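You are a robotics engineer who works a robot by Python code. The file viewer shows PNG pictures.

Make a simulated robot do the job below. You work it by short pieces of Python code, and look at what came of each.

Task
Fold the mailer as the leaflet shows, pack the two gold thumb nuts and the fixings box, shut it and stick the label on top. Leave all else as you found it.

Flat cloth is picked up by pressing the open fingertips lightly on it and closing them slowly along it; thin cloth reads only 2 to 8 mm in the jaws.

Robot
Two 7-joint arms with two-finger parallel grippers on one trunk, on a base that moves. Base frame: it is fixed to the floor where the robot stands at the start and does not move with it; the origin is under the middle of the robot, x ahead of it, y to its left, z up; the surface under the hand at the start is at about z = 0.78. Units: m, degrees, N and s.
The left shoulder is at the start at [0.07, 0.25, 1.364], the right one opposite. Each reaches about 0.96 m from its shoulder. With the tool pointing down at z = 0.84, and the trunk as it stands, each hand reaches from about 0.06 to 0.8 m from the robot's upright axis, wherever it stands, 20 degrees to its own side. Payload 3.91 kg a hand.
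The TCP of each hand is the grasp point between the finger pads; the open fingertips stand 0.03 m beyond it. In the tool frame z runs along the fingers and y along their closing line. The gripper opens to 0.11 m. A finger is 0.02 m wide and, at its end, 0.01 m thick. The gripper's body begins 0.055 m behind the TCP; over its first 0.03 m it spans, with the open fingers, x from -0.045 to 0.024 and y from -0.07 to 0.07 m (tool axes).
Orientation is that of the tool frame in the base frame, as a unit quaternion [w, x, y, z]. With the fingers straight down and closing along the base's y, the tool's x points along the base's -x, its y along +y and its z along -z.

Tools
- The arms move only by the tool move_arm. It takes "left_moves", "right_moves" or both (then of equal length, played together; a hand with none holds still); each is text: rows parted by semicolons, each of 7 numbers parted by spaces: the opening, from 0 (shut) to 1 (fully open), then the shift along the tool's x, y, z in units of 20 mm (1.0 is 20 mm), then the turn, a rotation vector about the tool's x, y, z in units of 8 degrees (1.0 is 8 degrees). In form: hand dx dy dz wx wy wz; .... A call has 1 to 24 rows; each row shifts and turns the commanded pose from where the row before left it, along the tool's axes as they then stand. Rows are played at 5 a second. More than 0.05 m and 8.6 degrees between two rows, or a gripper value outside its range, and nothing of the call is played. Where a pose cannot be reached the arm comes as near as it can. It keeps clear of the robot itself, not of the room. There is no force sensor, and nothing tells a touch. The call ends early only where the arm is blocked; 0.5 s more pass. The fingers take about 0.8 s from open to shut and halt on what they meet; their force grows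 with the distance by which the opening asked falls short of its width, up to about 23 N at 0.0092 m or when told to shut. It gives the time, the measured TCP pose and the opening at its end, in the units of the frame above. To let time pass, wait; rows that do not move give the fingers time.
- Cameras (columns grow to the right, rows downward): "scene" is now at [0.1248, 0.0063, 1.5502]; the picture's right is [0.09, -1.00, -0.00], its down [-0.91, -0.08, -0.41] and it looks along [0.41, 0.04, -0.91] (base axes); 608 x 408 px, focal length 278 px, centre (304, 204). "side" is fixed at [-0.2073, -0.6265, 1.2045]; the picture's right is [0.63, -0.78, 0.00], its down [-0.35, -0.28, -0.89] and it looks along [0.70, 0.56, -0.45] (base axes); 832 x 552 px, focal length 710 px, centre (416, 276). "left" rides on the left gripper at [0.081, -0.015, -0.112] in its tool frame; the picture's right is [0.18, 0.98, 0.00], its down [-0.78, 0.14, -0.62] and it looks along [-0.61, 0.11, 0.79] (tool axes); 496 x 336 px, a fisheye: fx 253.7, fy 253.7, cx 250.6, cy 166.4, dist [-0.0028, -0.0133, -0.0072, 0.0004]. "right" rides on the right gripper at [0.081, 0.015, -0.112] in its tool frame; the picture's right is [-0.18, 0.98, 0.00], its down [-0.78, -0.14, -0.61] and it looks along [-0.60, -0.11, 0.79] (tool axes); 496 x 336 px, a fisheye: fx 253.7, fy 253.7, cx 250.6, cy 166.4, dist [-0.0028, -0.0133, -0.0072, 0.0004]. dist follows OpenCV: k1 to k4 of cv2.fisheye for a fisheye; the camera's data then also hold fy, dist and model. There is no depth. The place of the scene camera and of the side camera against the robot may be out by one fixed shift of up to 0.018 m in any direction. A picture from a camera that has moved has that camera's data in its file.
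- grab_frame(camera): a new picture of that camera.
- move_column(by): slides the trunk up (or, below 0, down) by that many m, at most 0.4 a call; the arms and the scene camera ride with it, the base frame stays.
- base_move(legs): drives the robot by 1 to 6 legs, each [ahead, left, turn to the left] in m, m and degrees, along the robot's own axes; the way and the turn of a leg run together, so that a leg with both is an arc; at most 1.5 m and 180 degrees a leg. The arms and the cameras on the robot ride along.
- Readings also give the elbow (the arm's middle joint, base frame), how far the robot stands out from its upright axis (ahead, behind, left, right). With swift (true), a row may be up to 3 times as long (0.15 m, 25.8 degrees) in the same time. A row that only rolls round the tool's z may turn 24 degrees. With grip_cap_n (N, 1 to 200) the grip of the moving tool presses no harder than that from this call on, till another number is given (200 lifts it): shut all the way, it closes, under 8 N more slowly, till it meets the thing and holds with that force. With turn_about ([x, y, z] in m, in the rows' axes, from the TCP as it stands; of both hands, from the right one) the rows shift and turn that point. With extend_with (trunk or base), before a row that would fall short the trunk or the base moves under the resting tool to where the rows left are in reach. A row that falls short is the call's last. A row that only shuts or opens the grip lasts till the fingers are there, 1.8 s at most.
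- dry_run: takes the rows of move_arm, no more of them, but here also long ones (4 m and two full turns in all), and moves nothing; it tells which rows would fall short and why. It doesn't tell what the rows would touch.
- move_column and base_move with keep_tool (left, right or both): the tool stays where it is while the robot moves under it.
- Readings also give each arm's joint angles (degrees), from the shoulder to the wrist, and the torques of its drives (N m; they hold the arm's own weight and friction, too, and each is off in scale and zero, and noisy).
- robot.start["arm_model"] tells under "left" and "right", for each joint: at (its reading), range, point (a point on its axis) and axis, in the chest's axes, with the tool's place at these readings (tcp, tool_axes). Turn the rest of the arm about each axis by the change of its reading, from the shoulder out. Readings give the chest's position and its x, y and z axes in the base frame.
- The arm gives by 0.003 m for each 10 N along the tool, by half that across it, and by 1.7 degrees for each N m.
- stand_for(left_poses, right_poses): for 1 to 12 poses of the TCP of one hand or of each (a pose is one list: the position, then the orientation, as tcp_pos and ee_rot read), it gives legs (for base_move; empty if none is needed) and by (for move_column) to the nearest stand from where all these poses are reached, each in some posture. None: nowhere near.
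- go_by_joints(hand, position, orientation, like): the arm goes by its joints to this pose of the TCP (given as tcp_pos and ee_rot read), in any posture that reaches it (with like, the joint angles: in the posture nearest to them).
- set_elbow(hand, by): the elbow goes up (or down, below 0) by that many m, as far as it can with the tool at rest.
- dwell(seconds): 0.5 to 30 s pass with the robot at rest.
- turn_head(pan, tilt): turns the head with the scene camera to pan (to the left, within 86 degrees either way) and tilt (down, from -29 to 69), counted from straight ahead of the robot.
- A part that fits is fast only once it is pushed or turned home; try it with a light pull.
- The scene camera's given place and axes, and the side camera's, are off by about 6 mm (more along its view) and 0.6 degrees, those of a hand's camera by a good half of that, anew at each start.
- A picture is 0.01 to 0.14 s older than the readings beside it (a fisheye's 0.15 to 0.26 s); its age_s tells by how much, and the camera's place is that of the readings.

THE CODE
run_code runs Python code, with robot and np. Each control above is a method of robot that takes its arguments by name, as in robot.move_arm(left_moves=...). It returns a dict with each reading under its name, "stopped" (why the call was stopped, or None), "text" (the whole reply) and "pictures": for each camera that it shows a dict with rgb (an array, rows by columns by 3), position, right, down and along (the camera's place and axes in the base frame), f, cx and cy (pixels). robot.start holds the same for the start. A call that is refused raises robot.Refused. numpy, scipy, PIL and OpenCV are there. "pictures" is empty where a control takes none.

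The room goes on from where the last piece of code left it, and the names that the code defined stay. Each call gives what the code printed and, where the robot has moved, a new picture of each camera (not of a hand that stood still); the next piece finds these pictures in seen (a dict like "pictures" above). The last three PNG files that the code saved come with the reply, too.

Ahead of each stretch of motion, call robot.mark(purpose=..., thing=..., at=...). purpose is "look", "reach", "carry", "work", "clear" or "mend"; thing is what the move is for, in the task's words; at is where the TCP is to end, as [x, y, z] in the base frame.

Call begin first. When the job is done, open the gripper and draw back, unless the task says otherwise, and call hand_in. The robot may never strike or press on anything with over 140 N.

Request:
begin()

```text
The code runs in /workdir/runs/start0.
time: 0.0
left_tcp_pos: [0.4425, 0.2361, 0.9609]
left_ee_rot: [0.0, -0.001, 1.0, 0.0]
left_grip_width: 0.1101
left_joint angles: [10.1, 27.2, -23.1, 119.0, 31.9, -114.3, 35.3]
left_joint torques: [11.56, 5.9, 4.49, 6.64, 0.06, -0.11, 0.01]
left_elbow: [0.1511, 0.4249, 1.0157]
right_tcp_pos: [0.6384, -0.1936, 0.9311]
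right_ee_rot: [0.0, 0.0, 1.0, 0.0]
right_grip_width: 0.1101
right_joint angles: [44.2, 25.7, -51.3, 79.7, 47.6, -94.1, 38.0]
right_joint torques: [23.14, 3.74, 11.11, 5.03, 0.48, -0.05, -0.11]
right_elbow: [0.3344, -0.4048, 1.1119]
trunk travel left (down, up): [-0.799, 0.141]
robot x, y, heading: [0.002, 0.001, -0.0]
stands out: [0.694, 0.29, 0.505, 0.497]
chest position: [0.0041, 0.0002, 1.3645]
chest axes: [[1.0, 0.0, -0.0034], [0.0, 1.0, -0.0001], [0.0034, 0.0001, 1.0]]
head pan, tilt: [5.1, 65.5]
at 0 s; pictures: scene, right, left, side
```

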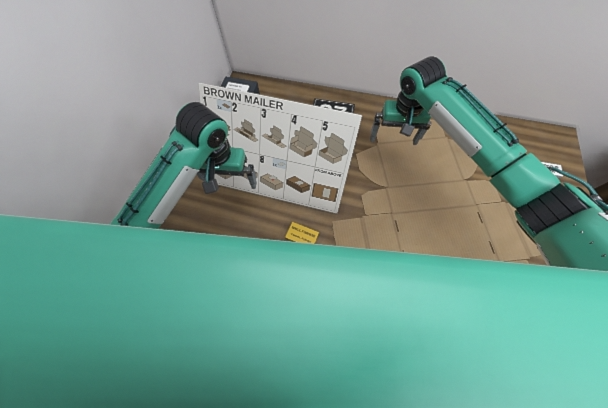

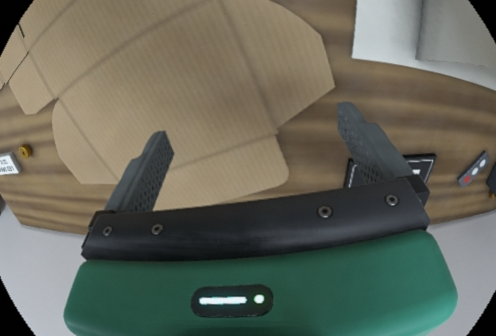

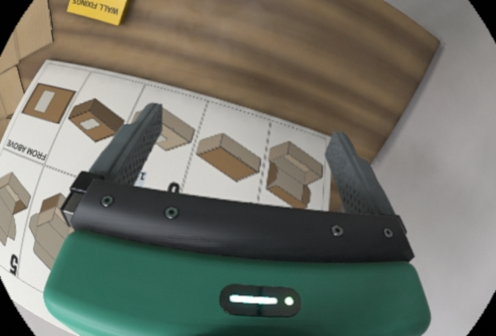

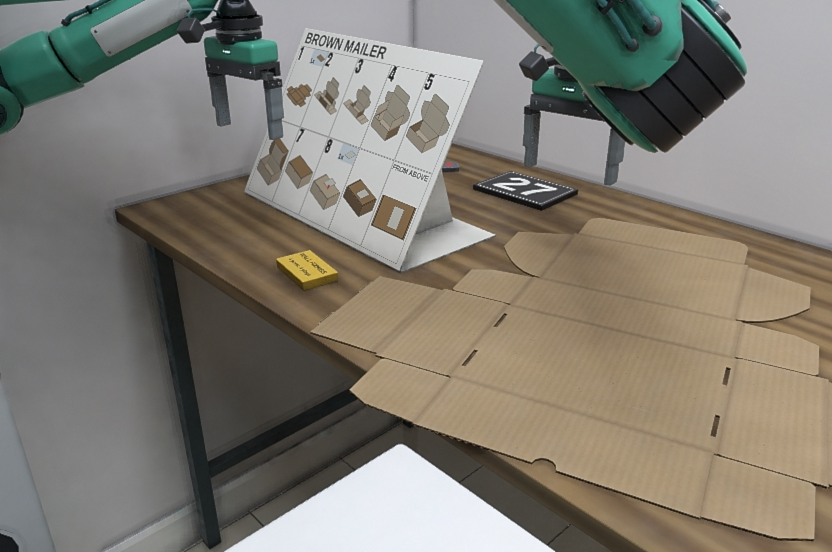

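```python
from PIL import Image
import cv2, os
print(robot.start.keys())
P=robot.start['pictures']
for k,v in P.items():
    print(k,{a:(b if a!='rgb' else b.shape) for a,b in v.items()})
def crop(img,x0,y0,x1,y1,s,name):
    im=Image.fromarray(img[y0:y1,x0:x1]).resize(((x1-x0)*s,(y1-y0)*s),Image.LANCZOS); im.save(name)
crop(P['side']['rgb'],235,20,495,280,5,'a.png')
crop(P['scene']['rgb'],190,70,380,230,6,'b.png')
crop(P['left']['rgb'],0,40,400,336,3,'c.png')
print(robot.start['arm_model'])
print(robot.start['text'])
```

```text
dict_keys(['stopped', 'text', 'time', 'left_tcp_pos', 'left_ee_rot', 'left_grip_width', 'left_joint angles', 'left_joint torques', 'left_elbow', 'right_tcp_pos', 'right_ee_rot', 'right_grip_width', 'right_joint angles', 'right_joint torques', 'right_elbow', 'trunk travel left (down, up)', 'robot x, y, heading', 'stands out', 'chest position', 'chest axes', 'head pan, tilt', 'pictures', 'arm_model'])
scene {'position': array([0.1248, 0.0063, 1.5502]), 'right': array([ 8.830e-02, -9.961e-01, -2.000e-04]), 'down': array([-0.9081, -0.0804, -0.411 ]), 'along': array([ 0.4093,  0.0364, -0.9117]), 'f': 278.4, 'cx': 304.0, 'cy': 204.0, 'age_s': 0.033, 'rgb': (408, 608, 3)}
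right {'position': array([ 0.5582, -0.1793,  1.0441]), 'right': array([ 0.1779,  0.984 , -0.0012]), 'down': array([ 0.7763, -0.1397,  0.6147]), 'along': array([ 0.6047, -0.1103, -0.7887]), 'f': 253.7, 'cx': 250.6, 'cy': 166.4, 'fy': 253.7, 'dist': array([-0.0028, -0.0133, -0.0072,  0.0004]), 'model': 'fisheye', 'age_s': 0.226, 'rgb': (336, 496, 3)}
left {'position': array([0.3606, 0.2212, 1.0707]), 'right': array([-1.789e-01,  9.839e-01, -2.000e-04]), 'down': array([0.7761, 0.1412, 0.6145]), 'along': array([ 0.6046,  0.1098, -0.7889]), 'f': 253.7, 'cx': 250.6, 'cy': 166.4, 'fy': 253.7, 'dist': array([-0.0028, -0.0133, -0.0072,  0.0004]), 'model': 'fisheye', 'age_s': 0.193, 'rgb': (336, 496, 3)}
side {'position': array([-0.2073, -0.6265,  1.2045]), 'right': array([ 0.6275, -0.7786,  0.    ]), 'down': array([-0.3485, -0.2809, -0.8942]), 'along': array([ 0.6962,  0.5612, -0.4476]), 'f': 710.4, 'cx': 416.0, 'cy': 276.0, 'age_s': 0.019, 'rgb': (552, 832, 3)}
{'left': {'at': [10.11, 27.17, -23.08, 119.03, 31.89, -114.25, 35.29], 'range': [[-66.0, 170.0], [-23.0, 147.0], [-147.0, 147.0], [2.0, 144.0], [-164.0, 164.0], [-115.0, 115.0], [-172.0, 172.0]], 'point': [[0.0654, 0.1742, 0.0006], [0.0654, 0.2498, 0.0006], [0.0845, 0.3046, -0.1044], [0.1478, 0.4255, -0.3498], [0.2476, 0.3678, -0.3161], [0.4343, 0.2353, -0.2118], [0.4346, 0.2353, -0.2668]], 'axis': [[0.0, -1.0, -0.0001], [0.9839, 0.0, 0.1789], [-0.1591, -0.4567, 0.8753], [-0.3106, -0.8184, -0.4835], [-0.7422, 0.5266, -0.4146], [-0.5775, -0.8164, -0.0032], [-0.0053, -0.0001, 1.0]], 'slides': [False, False, False, False, False, False, False], 'tcp': [0.4353, 0.2353, -0.4018], 'tool_axes': [[-1.0, -0.0002, -0.0053], [-0.0002, 1.0, 0.0001], [0.0053, 0.0001, -1.0]]}, 'right': {'at': [44.17, 25.68, -51.31, 79.65, 47.63, -94.14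, 37.98], 'range': [[-66.0, 170.0], [-23.0, 147.0], [-147.0, 147.0], [2.0, 144.0], [-164.0, 164.0], [-115.0, 115.0], [-172.0, 172.0]], 'point': [[0.0654, -0.1746, 0.0005], [0.0654, -0.2502, 0.0005], [0.141, -0.3022, -0.0768], [0.3312, -0.4094, -0.2533], [0.4341, -0.3478, -0.2576], [0.6317, -0.1933, -0.2384], [0.6321, -0.1933, -0.2934]], 'axis': [[0.0, -1.0, -0.0001], [-0.7149, 0.0001, -0.6992], [0.6302, -0.4333, -0.6443], [0.3685, -0.5635, 0.7394], [0.7855, 0.6141, 0.0765], [0.6157, -0.788, 0.004], [0.0059, -0.0005, -1.0]], 'slides': [False, False, False, False, False, False, False], 'tcp': [0.6329, -0.1933, -0.4284], 'tool_axes': [[-1.0, -0.0003, -0.0059], [-0.0003, 1.0, -0.0005], [0.0059, -0.0005, -1.0]]}}
time: 0.0
left_tcp_pos: [0.4425, 0.2361, 0.9609]
left_ee_rot: [0.0, -0.001, 1.0, 0.0]
left_grip_width: 0.1101
left_joint angles: [10.1, 27.2, -23.1, 119.0, 31.9, -114.3, 35.3]
left_joint torques: [11.56, 5.9, 4.49, 6.64, 0.06, -0.11, 0.01]
left_elbow: [0.1511, 0.4249, 1.0157]
right_tcp_pos: [0.6384, -0.1936, 0.9311]
right_ee_rot: [0.0, 0.0, 1.0, 0.0]
right_grip_width: 0.1101
right_joint angles: [44.2, 25.7, -51.3, 79.7, 47.6, -94.1, 38.0]
right_joint torques: [23.14, 3.74, 11.11, 5.03, 0.48, -0.05, -0.11]
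right_elbow: [0.3344, -0.4048, 1.1119]
trunk travel left (down, up): [-0.799, 0.141]
robot x, y, heading: [0.002, 0.001, -0.0]
stands out: [0.694, 0.29, 0.505, 0.497]
chest position: [0.0041, 0.0002, 1.3645]
chest axes: [[1.0, 0.0, -0.0034], [0.0, 1.0, -0.0001], [0.0034, 0.0001, 1.0]]
head pan, tilt: [5.1, 65.5]
at 0 s; pictures: a.png, b.png, c.png
```

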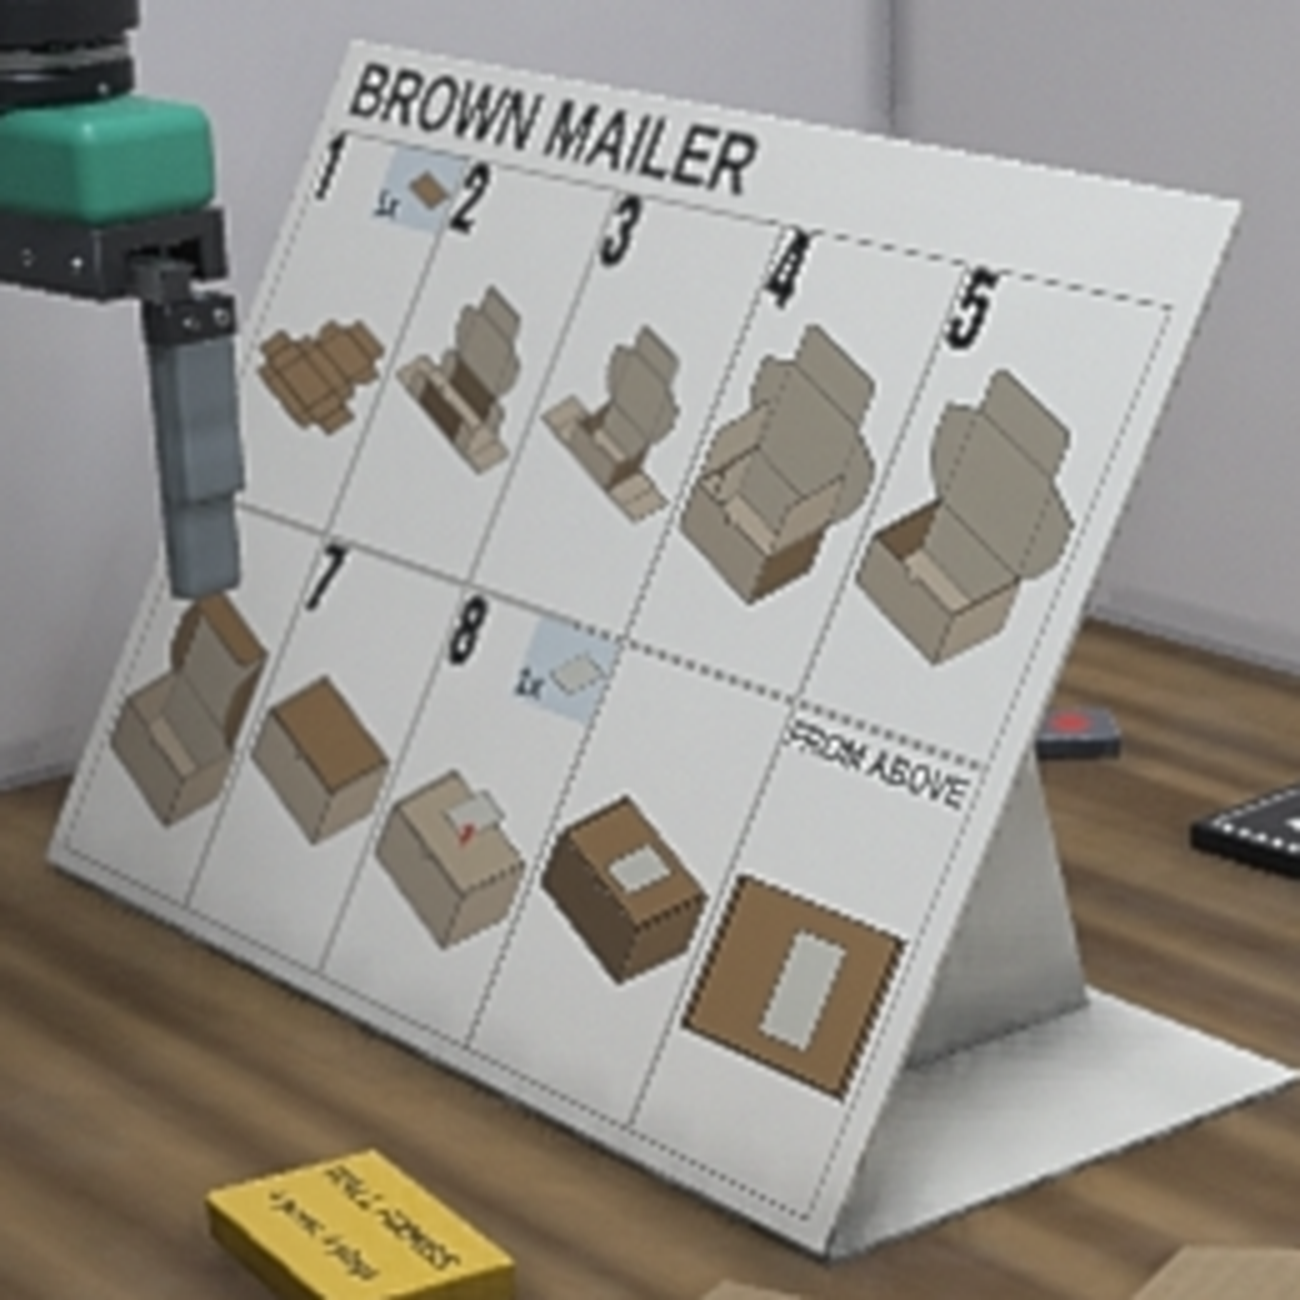

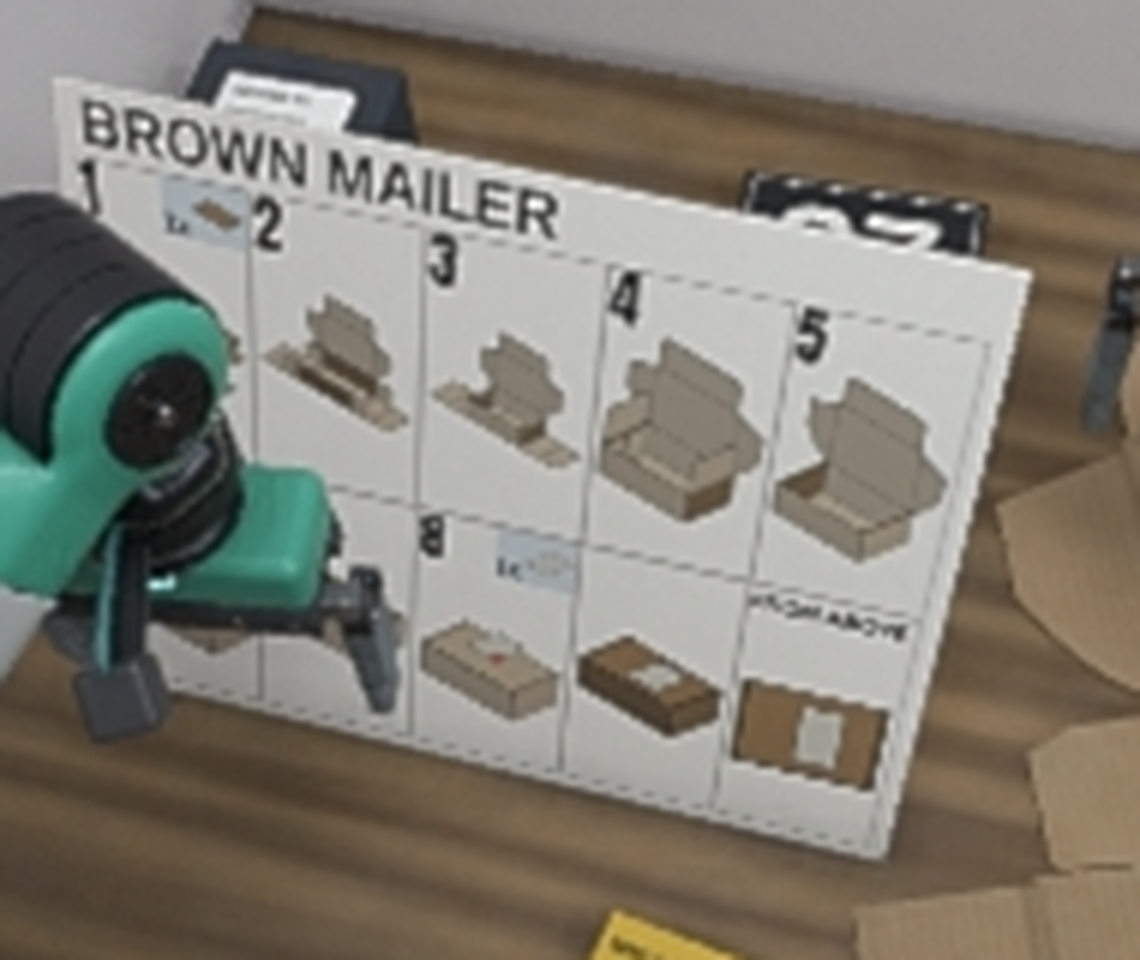

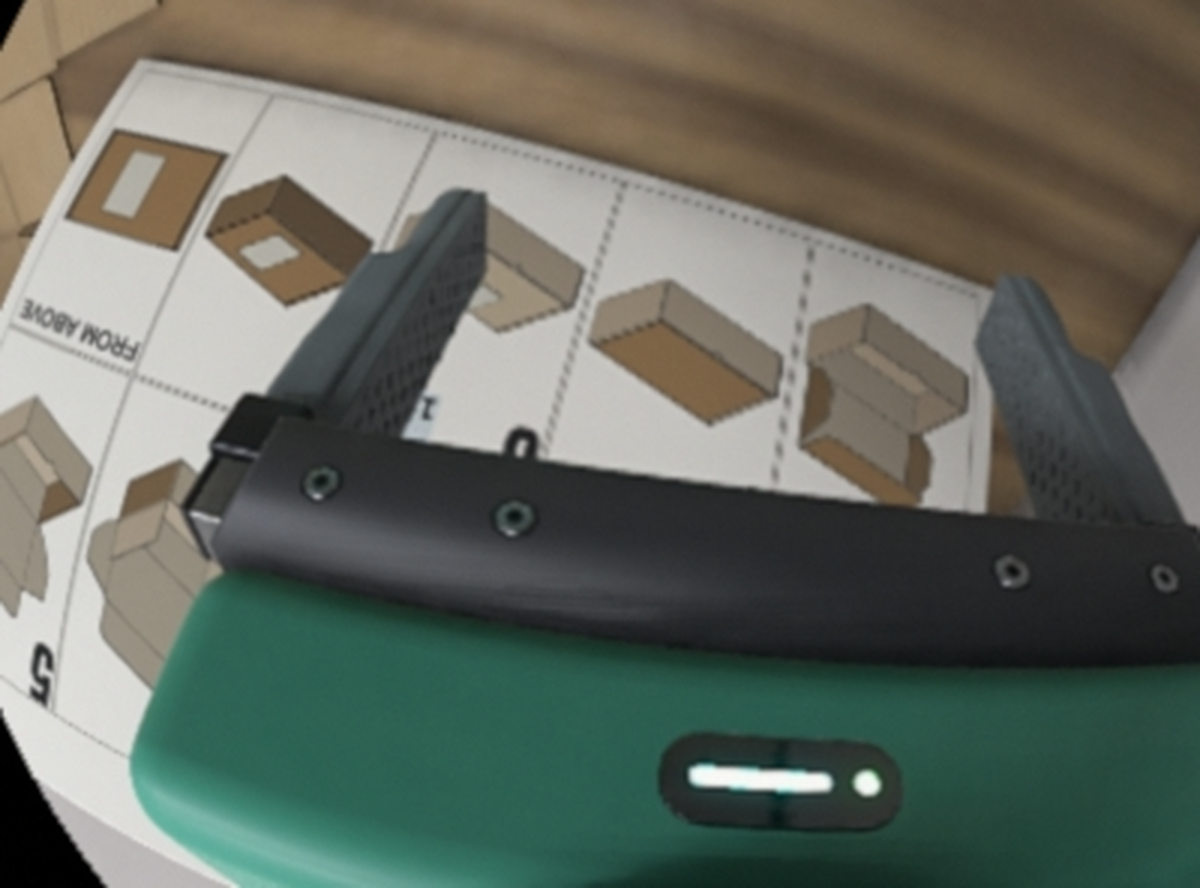

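```python
def proj(c,Pw):
    Pw=np.asarray(Pw,float); d=Pw-c['position']
    x=d@c['right']; y=d@c['down']; z=d@c['along']
    if c.get('model')=='fisheye':
        r=np.hypot(x,y); th=np.arctan2(r,z); k=c['dist']
        td=th*(1+k[0]*th**2+k[1]*th**4+k[2]*th**6+k[3]*th**8)
        s=td/np.maximum(r,1e-9)
        u=c['cx']+c['f']*x*s; v=c['cy']+c['f']*y*s
        u=np.where(th>1.35,-1e4,u)
        return np.stack([u,v],-1)
    z=np.where(z<1e-3,1e-3,z)
    return np.stack([c['cx']+c['f']*x/z,c['cy']+c['f']*y/z],-1)
def ray(c,u,v):
    x=(u-c['cx'])/c['f']; y=(v-c['cy'])/c['f']
    if c.get('model')=='fisheye':
        td=np.hypot(x,y); th=td; k=c['dist']
        for _ in range(30): th=td/(1+k[0]*th**2+k[1]*th**4+k[2]*th**6+k[3]*th**8)
        s=np.sin(th)/max(td,1e-9); d=x*s*c['right']+y*s*c['down']+np.cos(th)*c['along']
    else: d=x*c['right']+y*c['down']+c['along']
    return d/np.linalg.norm(d)
def hit(c,u,v,z=0.78):
    d=ray(c,u,v); t=(z-c['position'][2])/d[2]; return c['position']+t*d
def tri(obs):
    A=np.zeros((3,3)); b=np.zeros(3)
    for c,u,v in obs:
        d=ray(c,u,v); M=np.eye(3)-np.outer(d,d); A+=M; b+=M@c['position']
    p=np.linalg.solve(A,b)
    return p,[float(np.linalg.norm(np.cross(p-c['position'],ray(c,u,v)))) for c,u,v in obs]
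def ortho(c,x0,x1,y0,y1,z=0.78,res=0.001,name=None,grid=0.05):
    xs=np.arange(x1,x0,-res); ys=np.arange(y1,y0,-res)
    X,Y=np.meshgrid(xs,ys,indexing='ij')
    uv=proj(c,np.stack([X,Y,np.full_like(X,z)],-1)).astype(np.float32)
    im=cv2.remap(c['rgb'],uv[...,0],uv[...,1],cv2.INTER_CUBIC)
    im=np.ascontiguousarray(im)
    if grid:
        for gx in np.arange(np.ceil(x0/grid)*grid,x1,grid):
            r=int(round((x1-gx)/res)); cv2.putText(im,'%.2f'%gx,(0,r),0,0.4,(255,255,0),1)
            for gy in np.arange(np.ceil(y0/grid)*grid,y1,grid):
                q=int(round((y1-gy)/res)); cv2.drawMarker(im,(q,r),(0,255,255),0,7,1)
        for gy in np.arange(np.ceil(y0/grid)*grid,y1,grid):
            q=int(round((y1-gy)/res)); cv2.putText(im,'%.2f'%gy,(q-15,12),0,0.4,(255,255,0),1)
    if name: Image.fromarray(im).save(name)
    return im
ortho(P['side'],0.1,0.95,-0.7,0.4,name='a.png');
ortho(P['scene'],0.1,0.95,-0.7,0.4,name='b.png');
ortho(P['right'],0.1,0.95,-0.7,0.4,name='c.png');
```

```text
at 0 s; pictures: a.png, b.png, c.png
```

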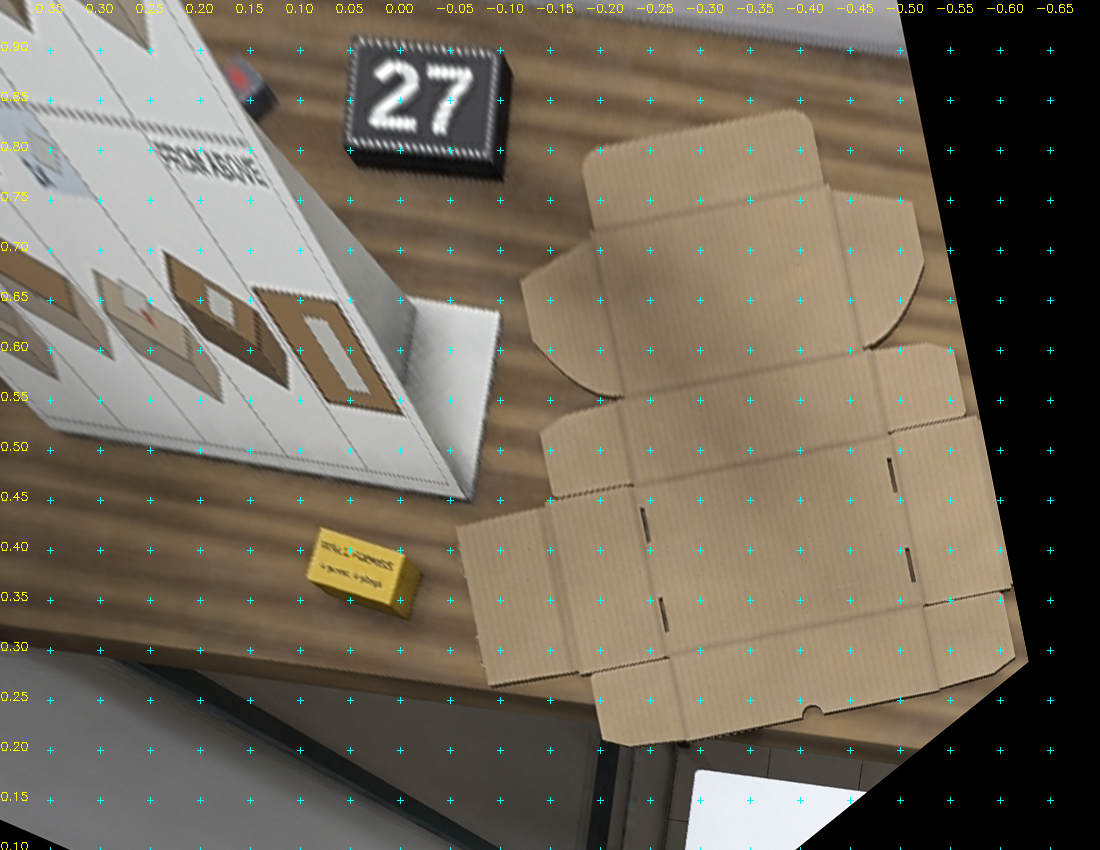

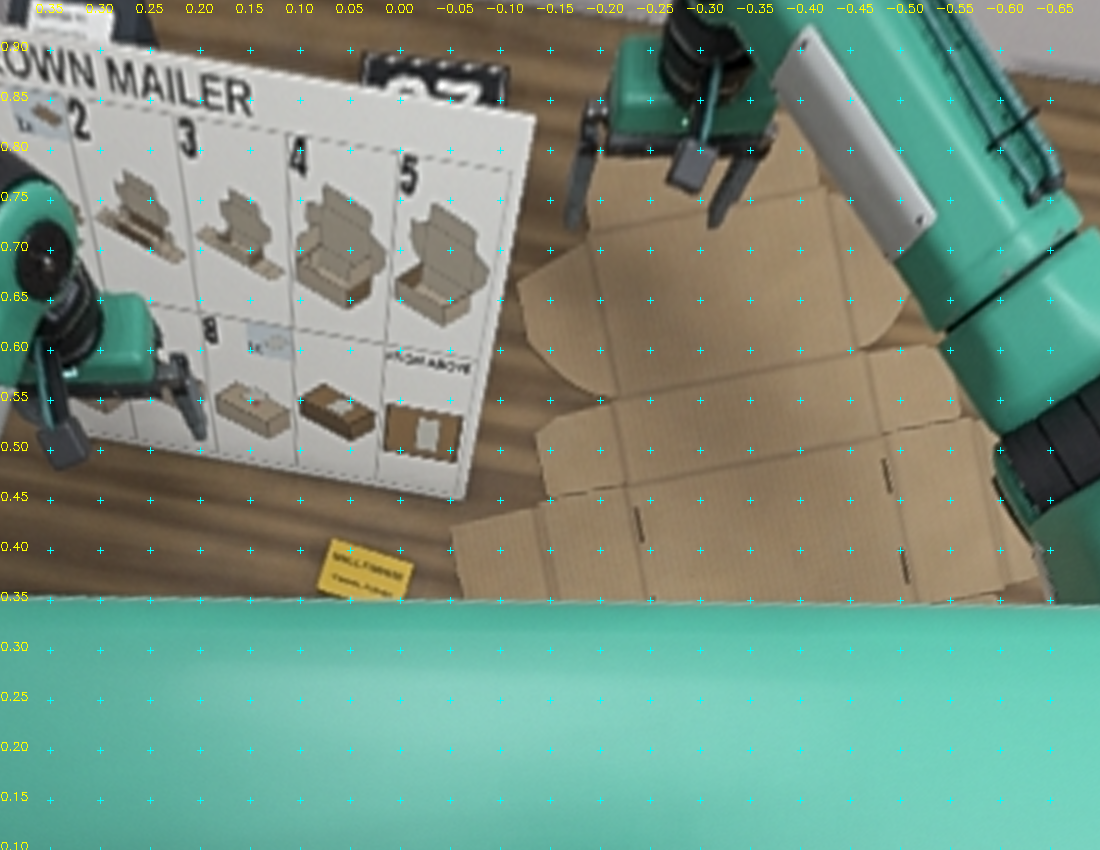

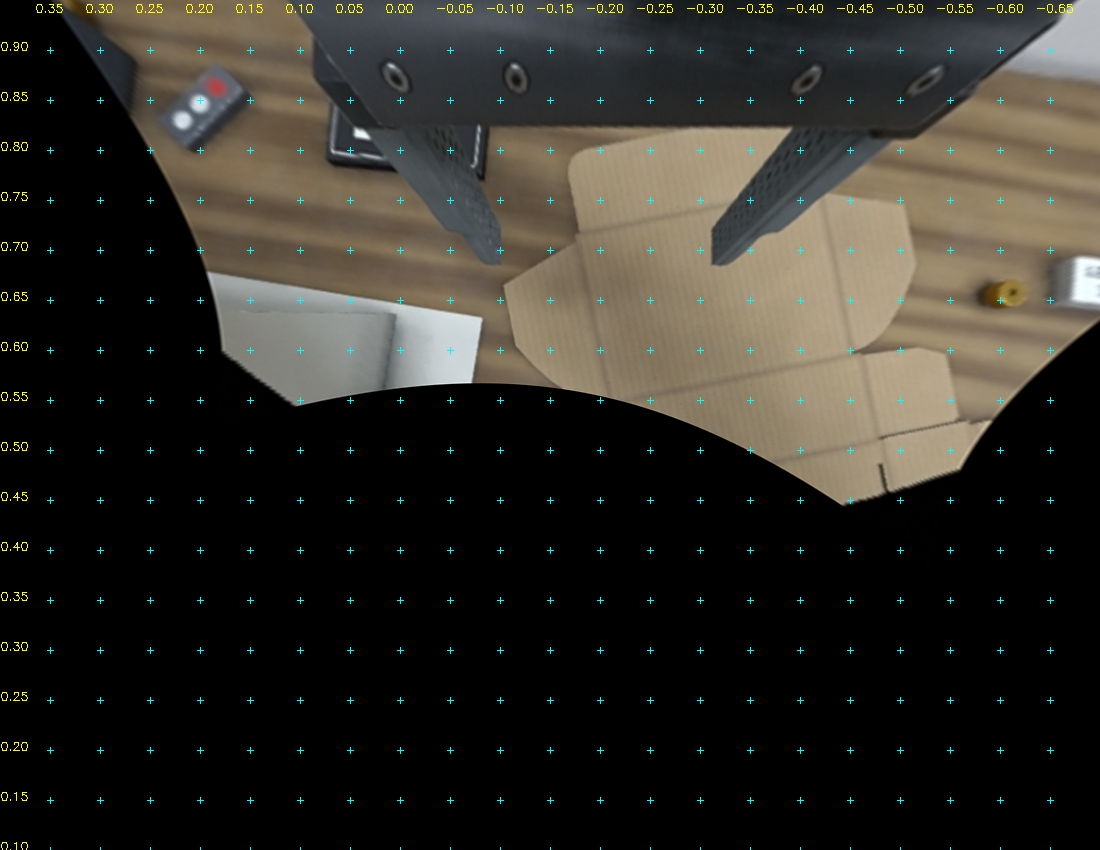

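```python
robot.mark(purpose="look",thing="gold thumb nuts and label",at=[0.6384,-0.1936,0.9311])
r=robot.turn_head(pan=-45,tilt=45)
print(r['text'])
g=robot.grab_frame(camera='scene'); c=g['pictures']['scene']
S1=c
crop(c['rgb'],150,60,500,330,3,'a.png')
ortho(c,0.1,0.95,-1.2,-0.1,name='b.png');
```

```text
time: 1.6
left_tcp_pos: [0.4425, 0.236, 0.9611]
left_ee_rot: [0.0, -0.001, 1.0, 0.0]
left_grip_width: 0.1101
left_joint angles: [10.1, 27.2, -23.1, 119.0, 31.9, -114.3, 35.3]
left_joint torques: [11.2, 6.23, 4.48, 6.61, 0.04, -0.07, 0.03]
left_elbow: [0.1511, 0.4249, 1.0157]
right_tcp_pos: [0.6385, -0.1936, 0.9311]
right_ee_rot: [-0.001, 0.0, 1.0, 0.0]
right_grip_width: 0.1101
right_joint angles: [44.2, 25.7, -51.3, 79.6, 47.7, -94.2, 38.0]
right_joint torques: [22.56, 3.36, 11.56, 5.05, 0.38, -0.2, -0.15]
right_elbow: [0.3344, -0.4048, 1.1119]
trunk travel left (down, up): [-0.799, 0.141]
robot x, y, heading: [0.002, 0.001, -0.0]
stands out: [0.694, 0.29, 0.505, 0.497]
chest position: [0.0041, 0.0001, 1.3645]
chest axes: [[1.0, 0.0, -0.0034], [0.0, 1.0, -0.0001], [0.0034, 0.0001, 1.0]]
head pan, tilt: [-44.9, 45.0]
at 2 s; pictures: scene, side, a.png, b.png
```

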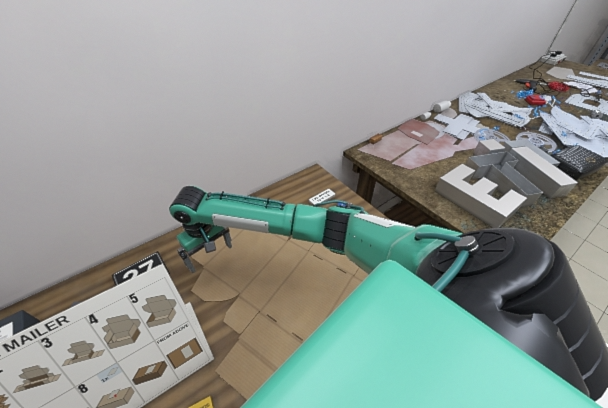

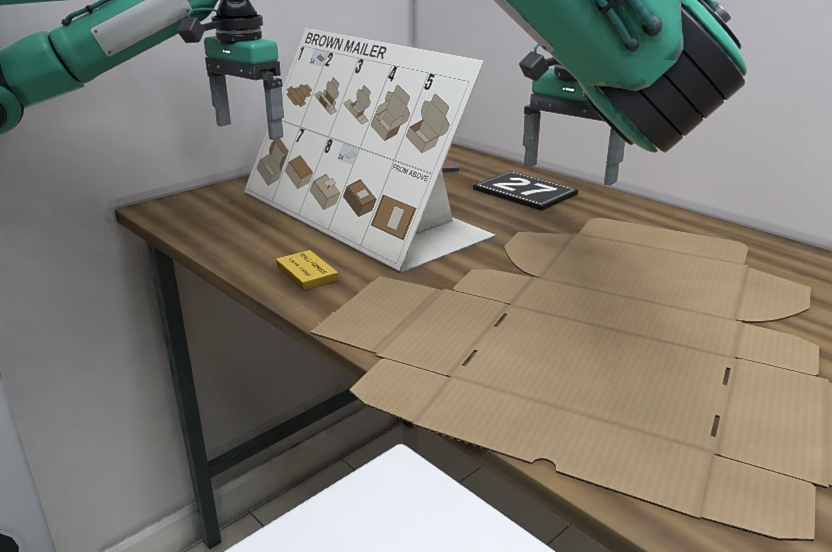

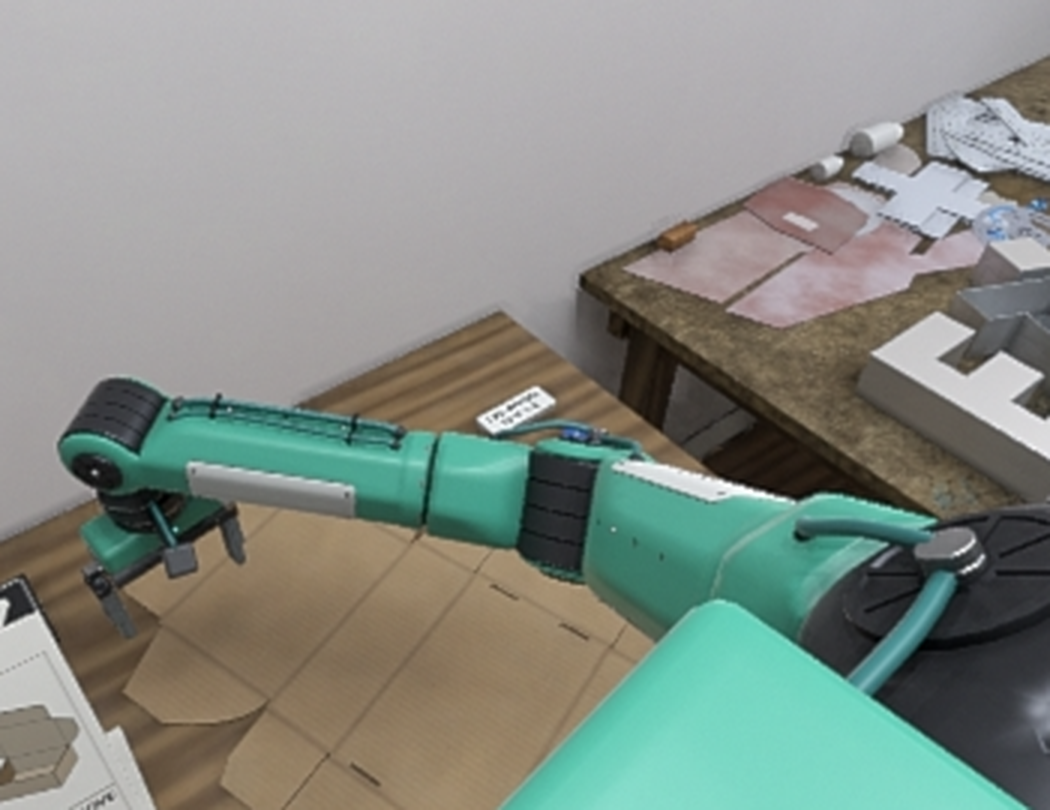

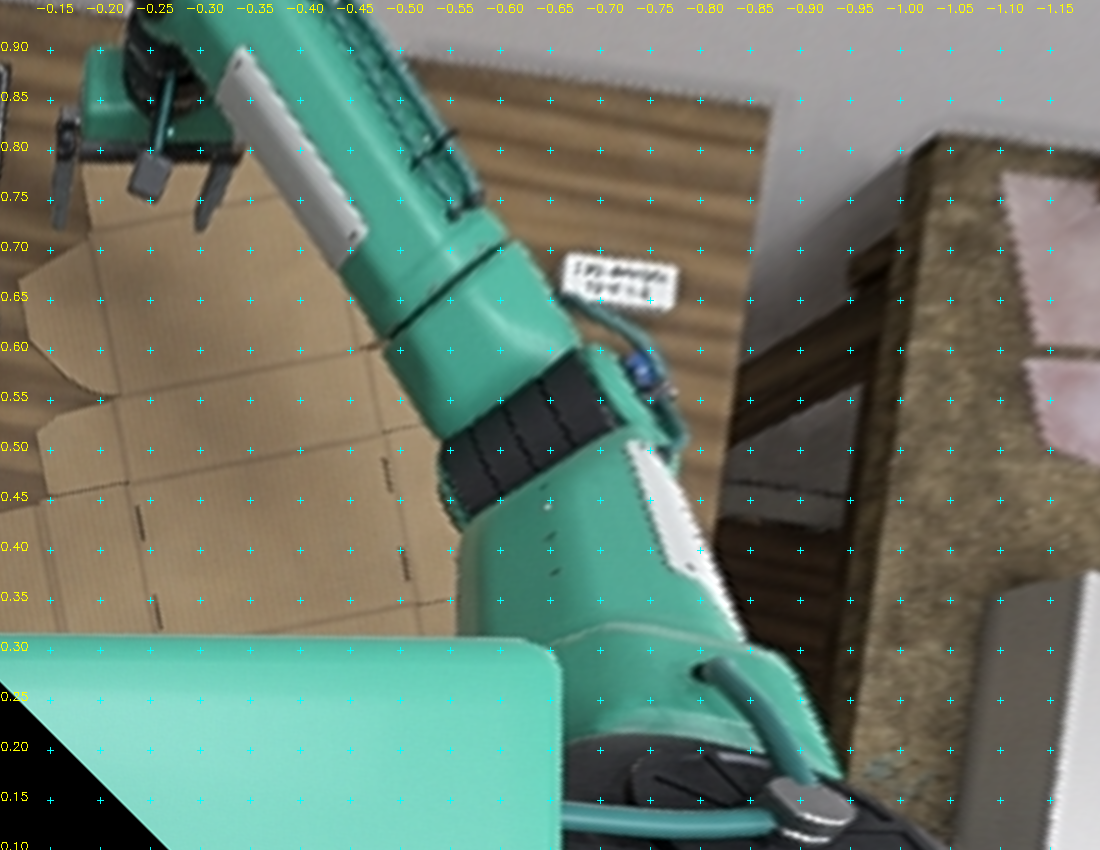

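```python
c=robot.grab_frame(camera='right')['pictures']['right']
crop(c['rgb'],330,80,496,240,7,'a.png')
crop(c['rgb'],0,80,130,240,7,'b.png')
crop(P['scene']['rgb'],200,50,300,120,10,'c.png')
```

```text
at 2 s; pictures: a.png, b.png, c.png
```

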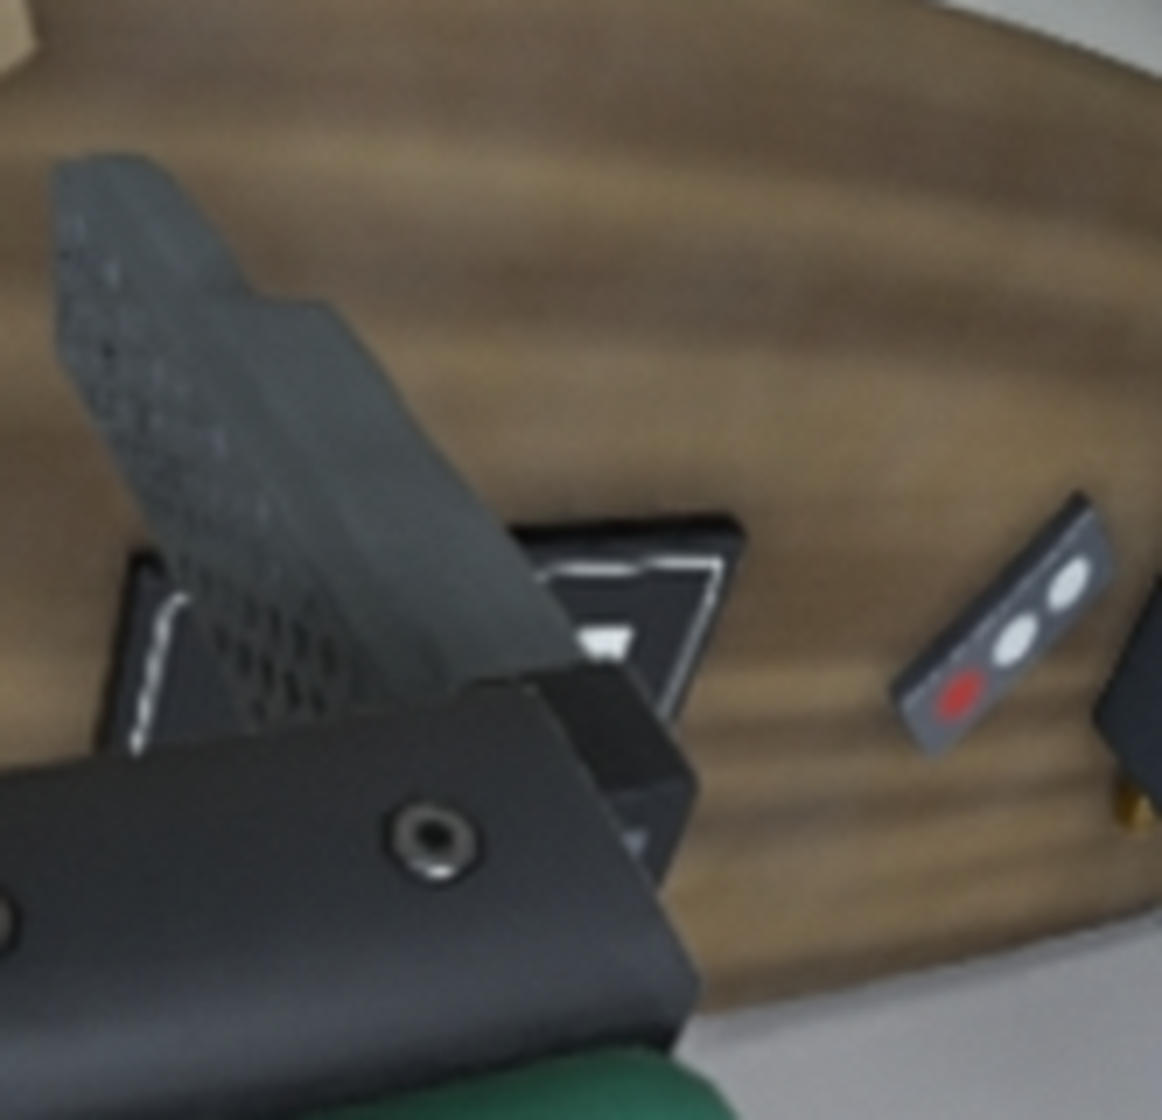

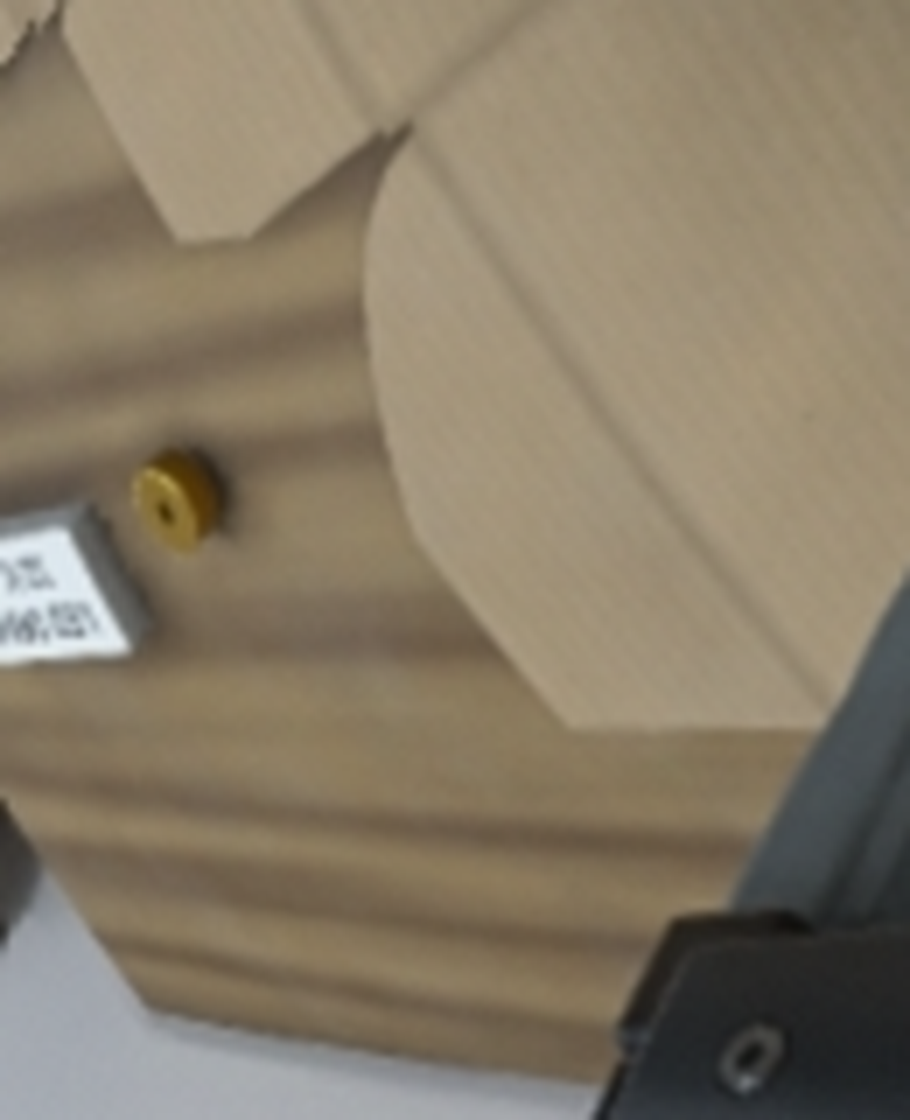

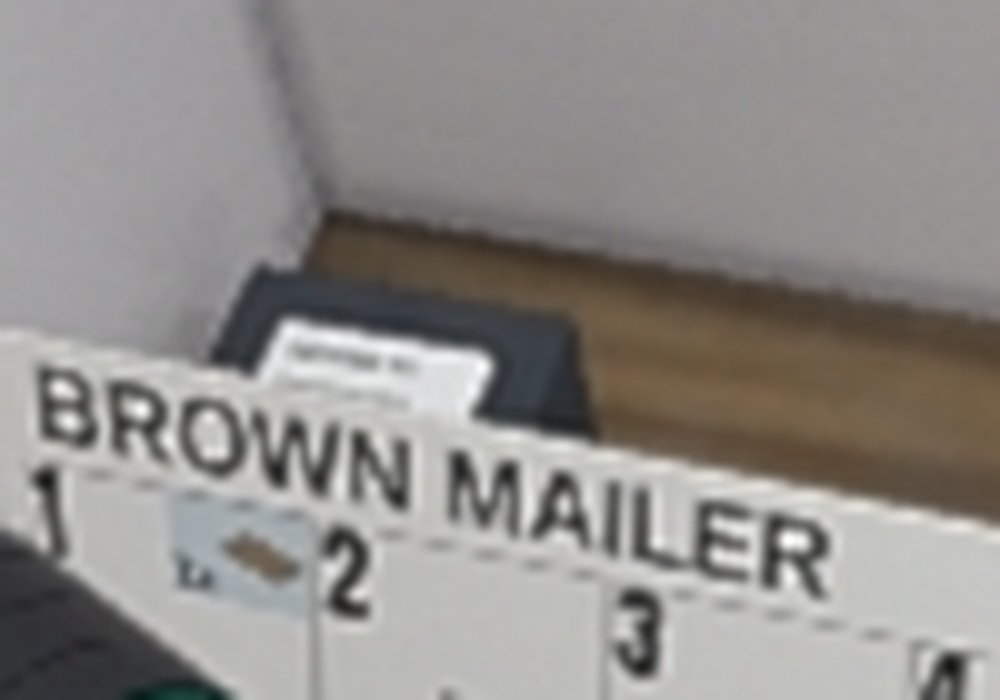

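```python
ims=[robot.grab_frame(camera='side')['pictures']['side'] for i in range(6)]
SD=dict(ims[0]); SD['rgb']=np.mean([i['rgb'] for i in ims],0).astype(np.uint8)
crop(SD['rgb'],295,255,535,455,6,'a.png')
crop(SD['rgb'],440,200,660,330,6,'b.png')
crop(SD['rgb'],632,220,832,552,4,'c.png')
```

```text
at 2 s; pictures: a.png, b.png, c.png
```

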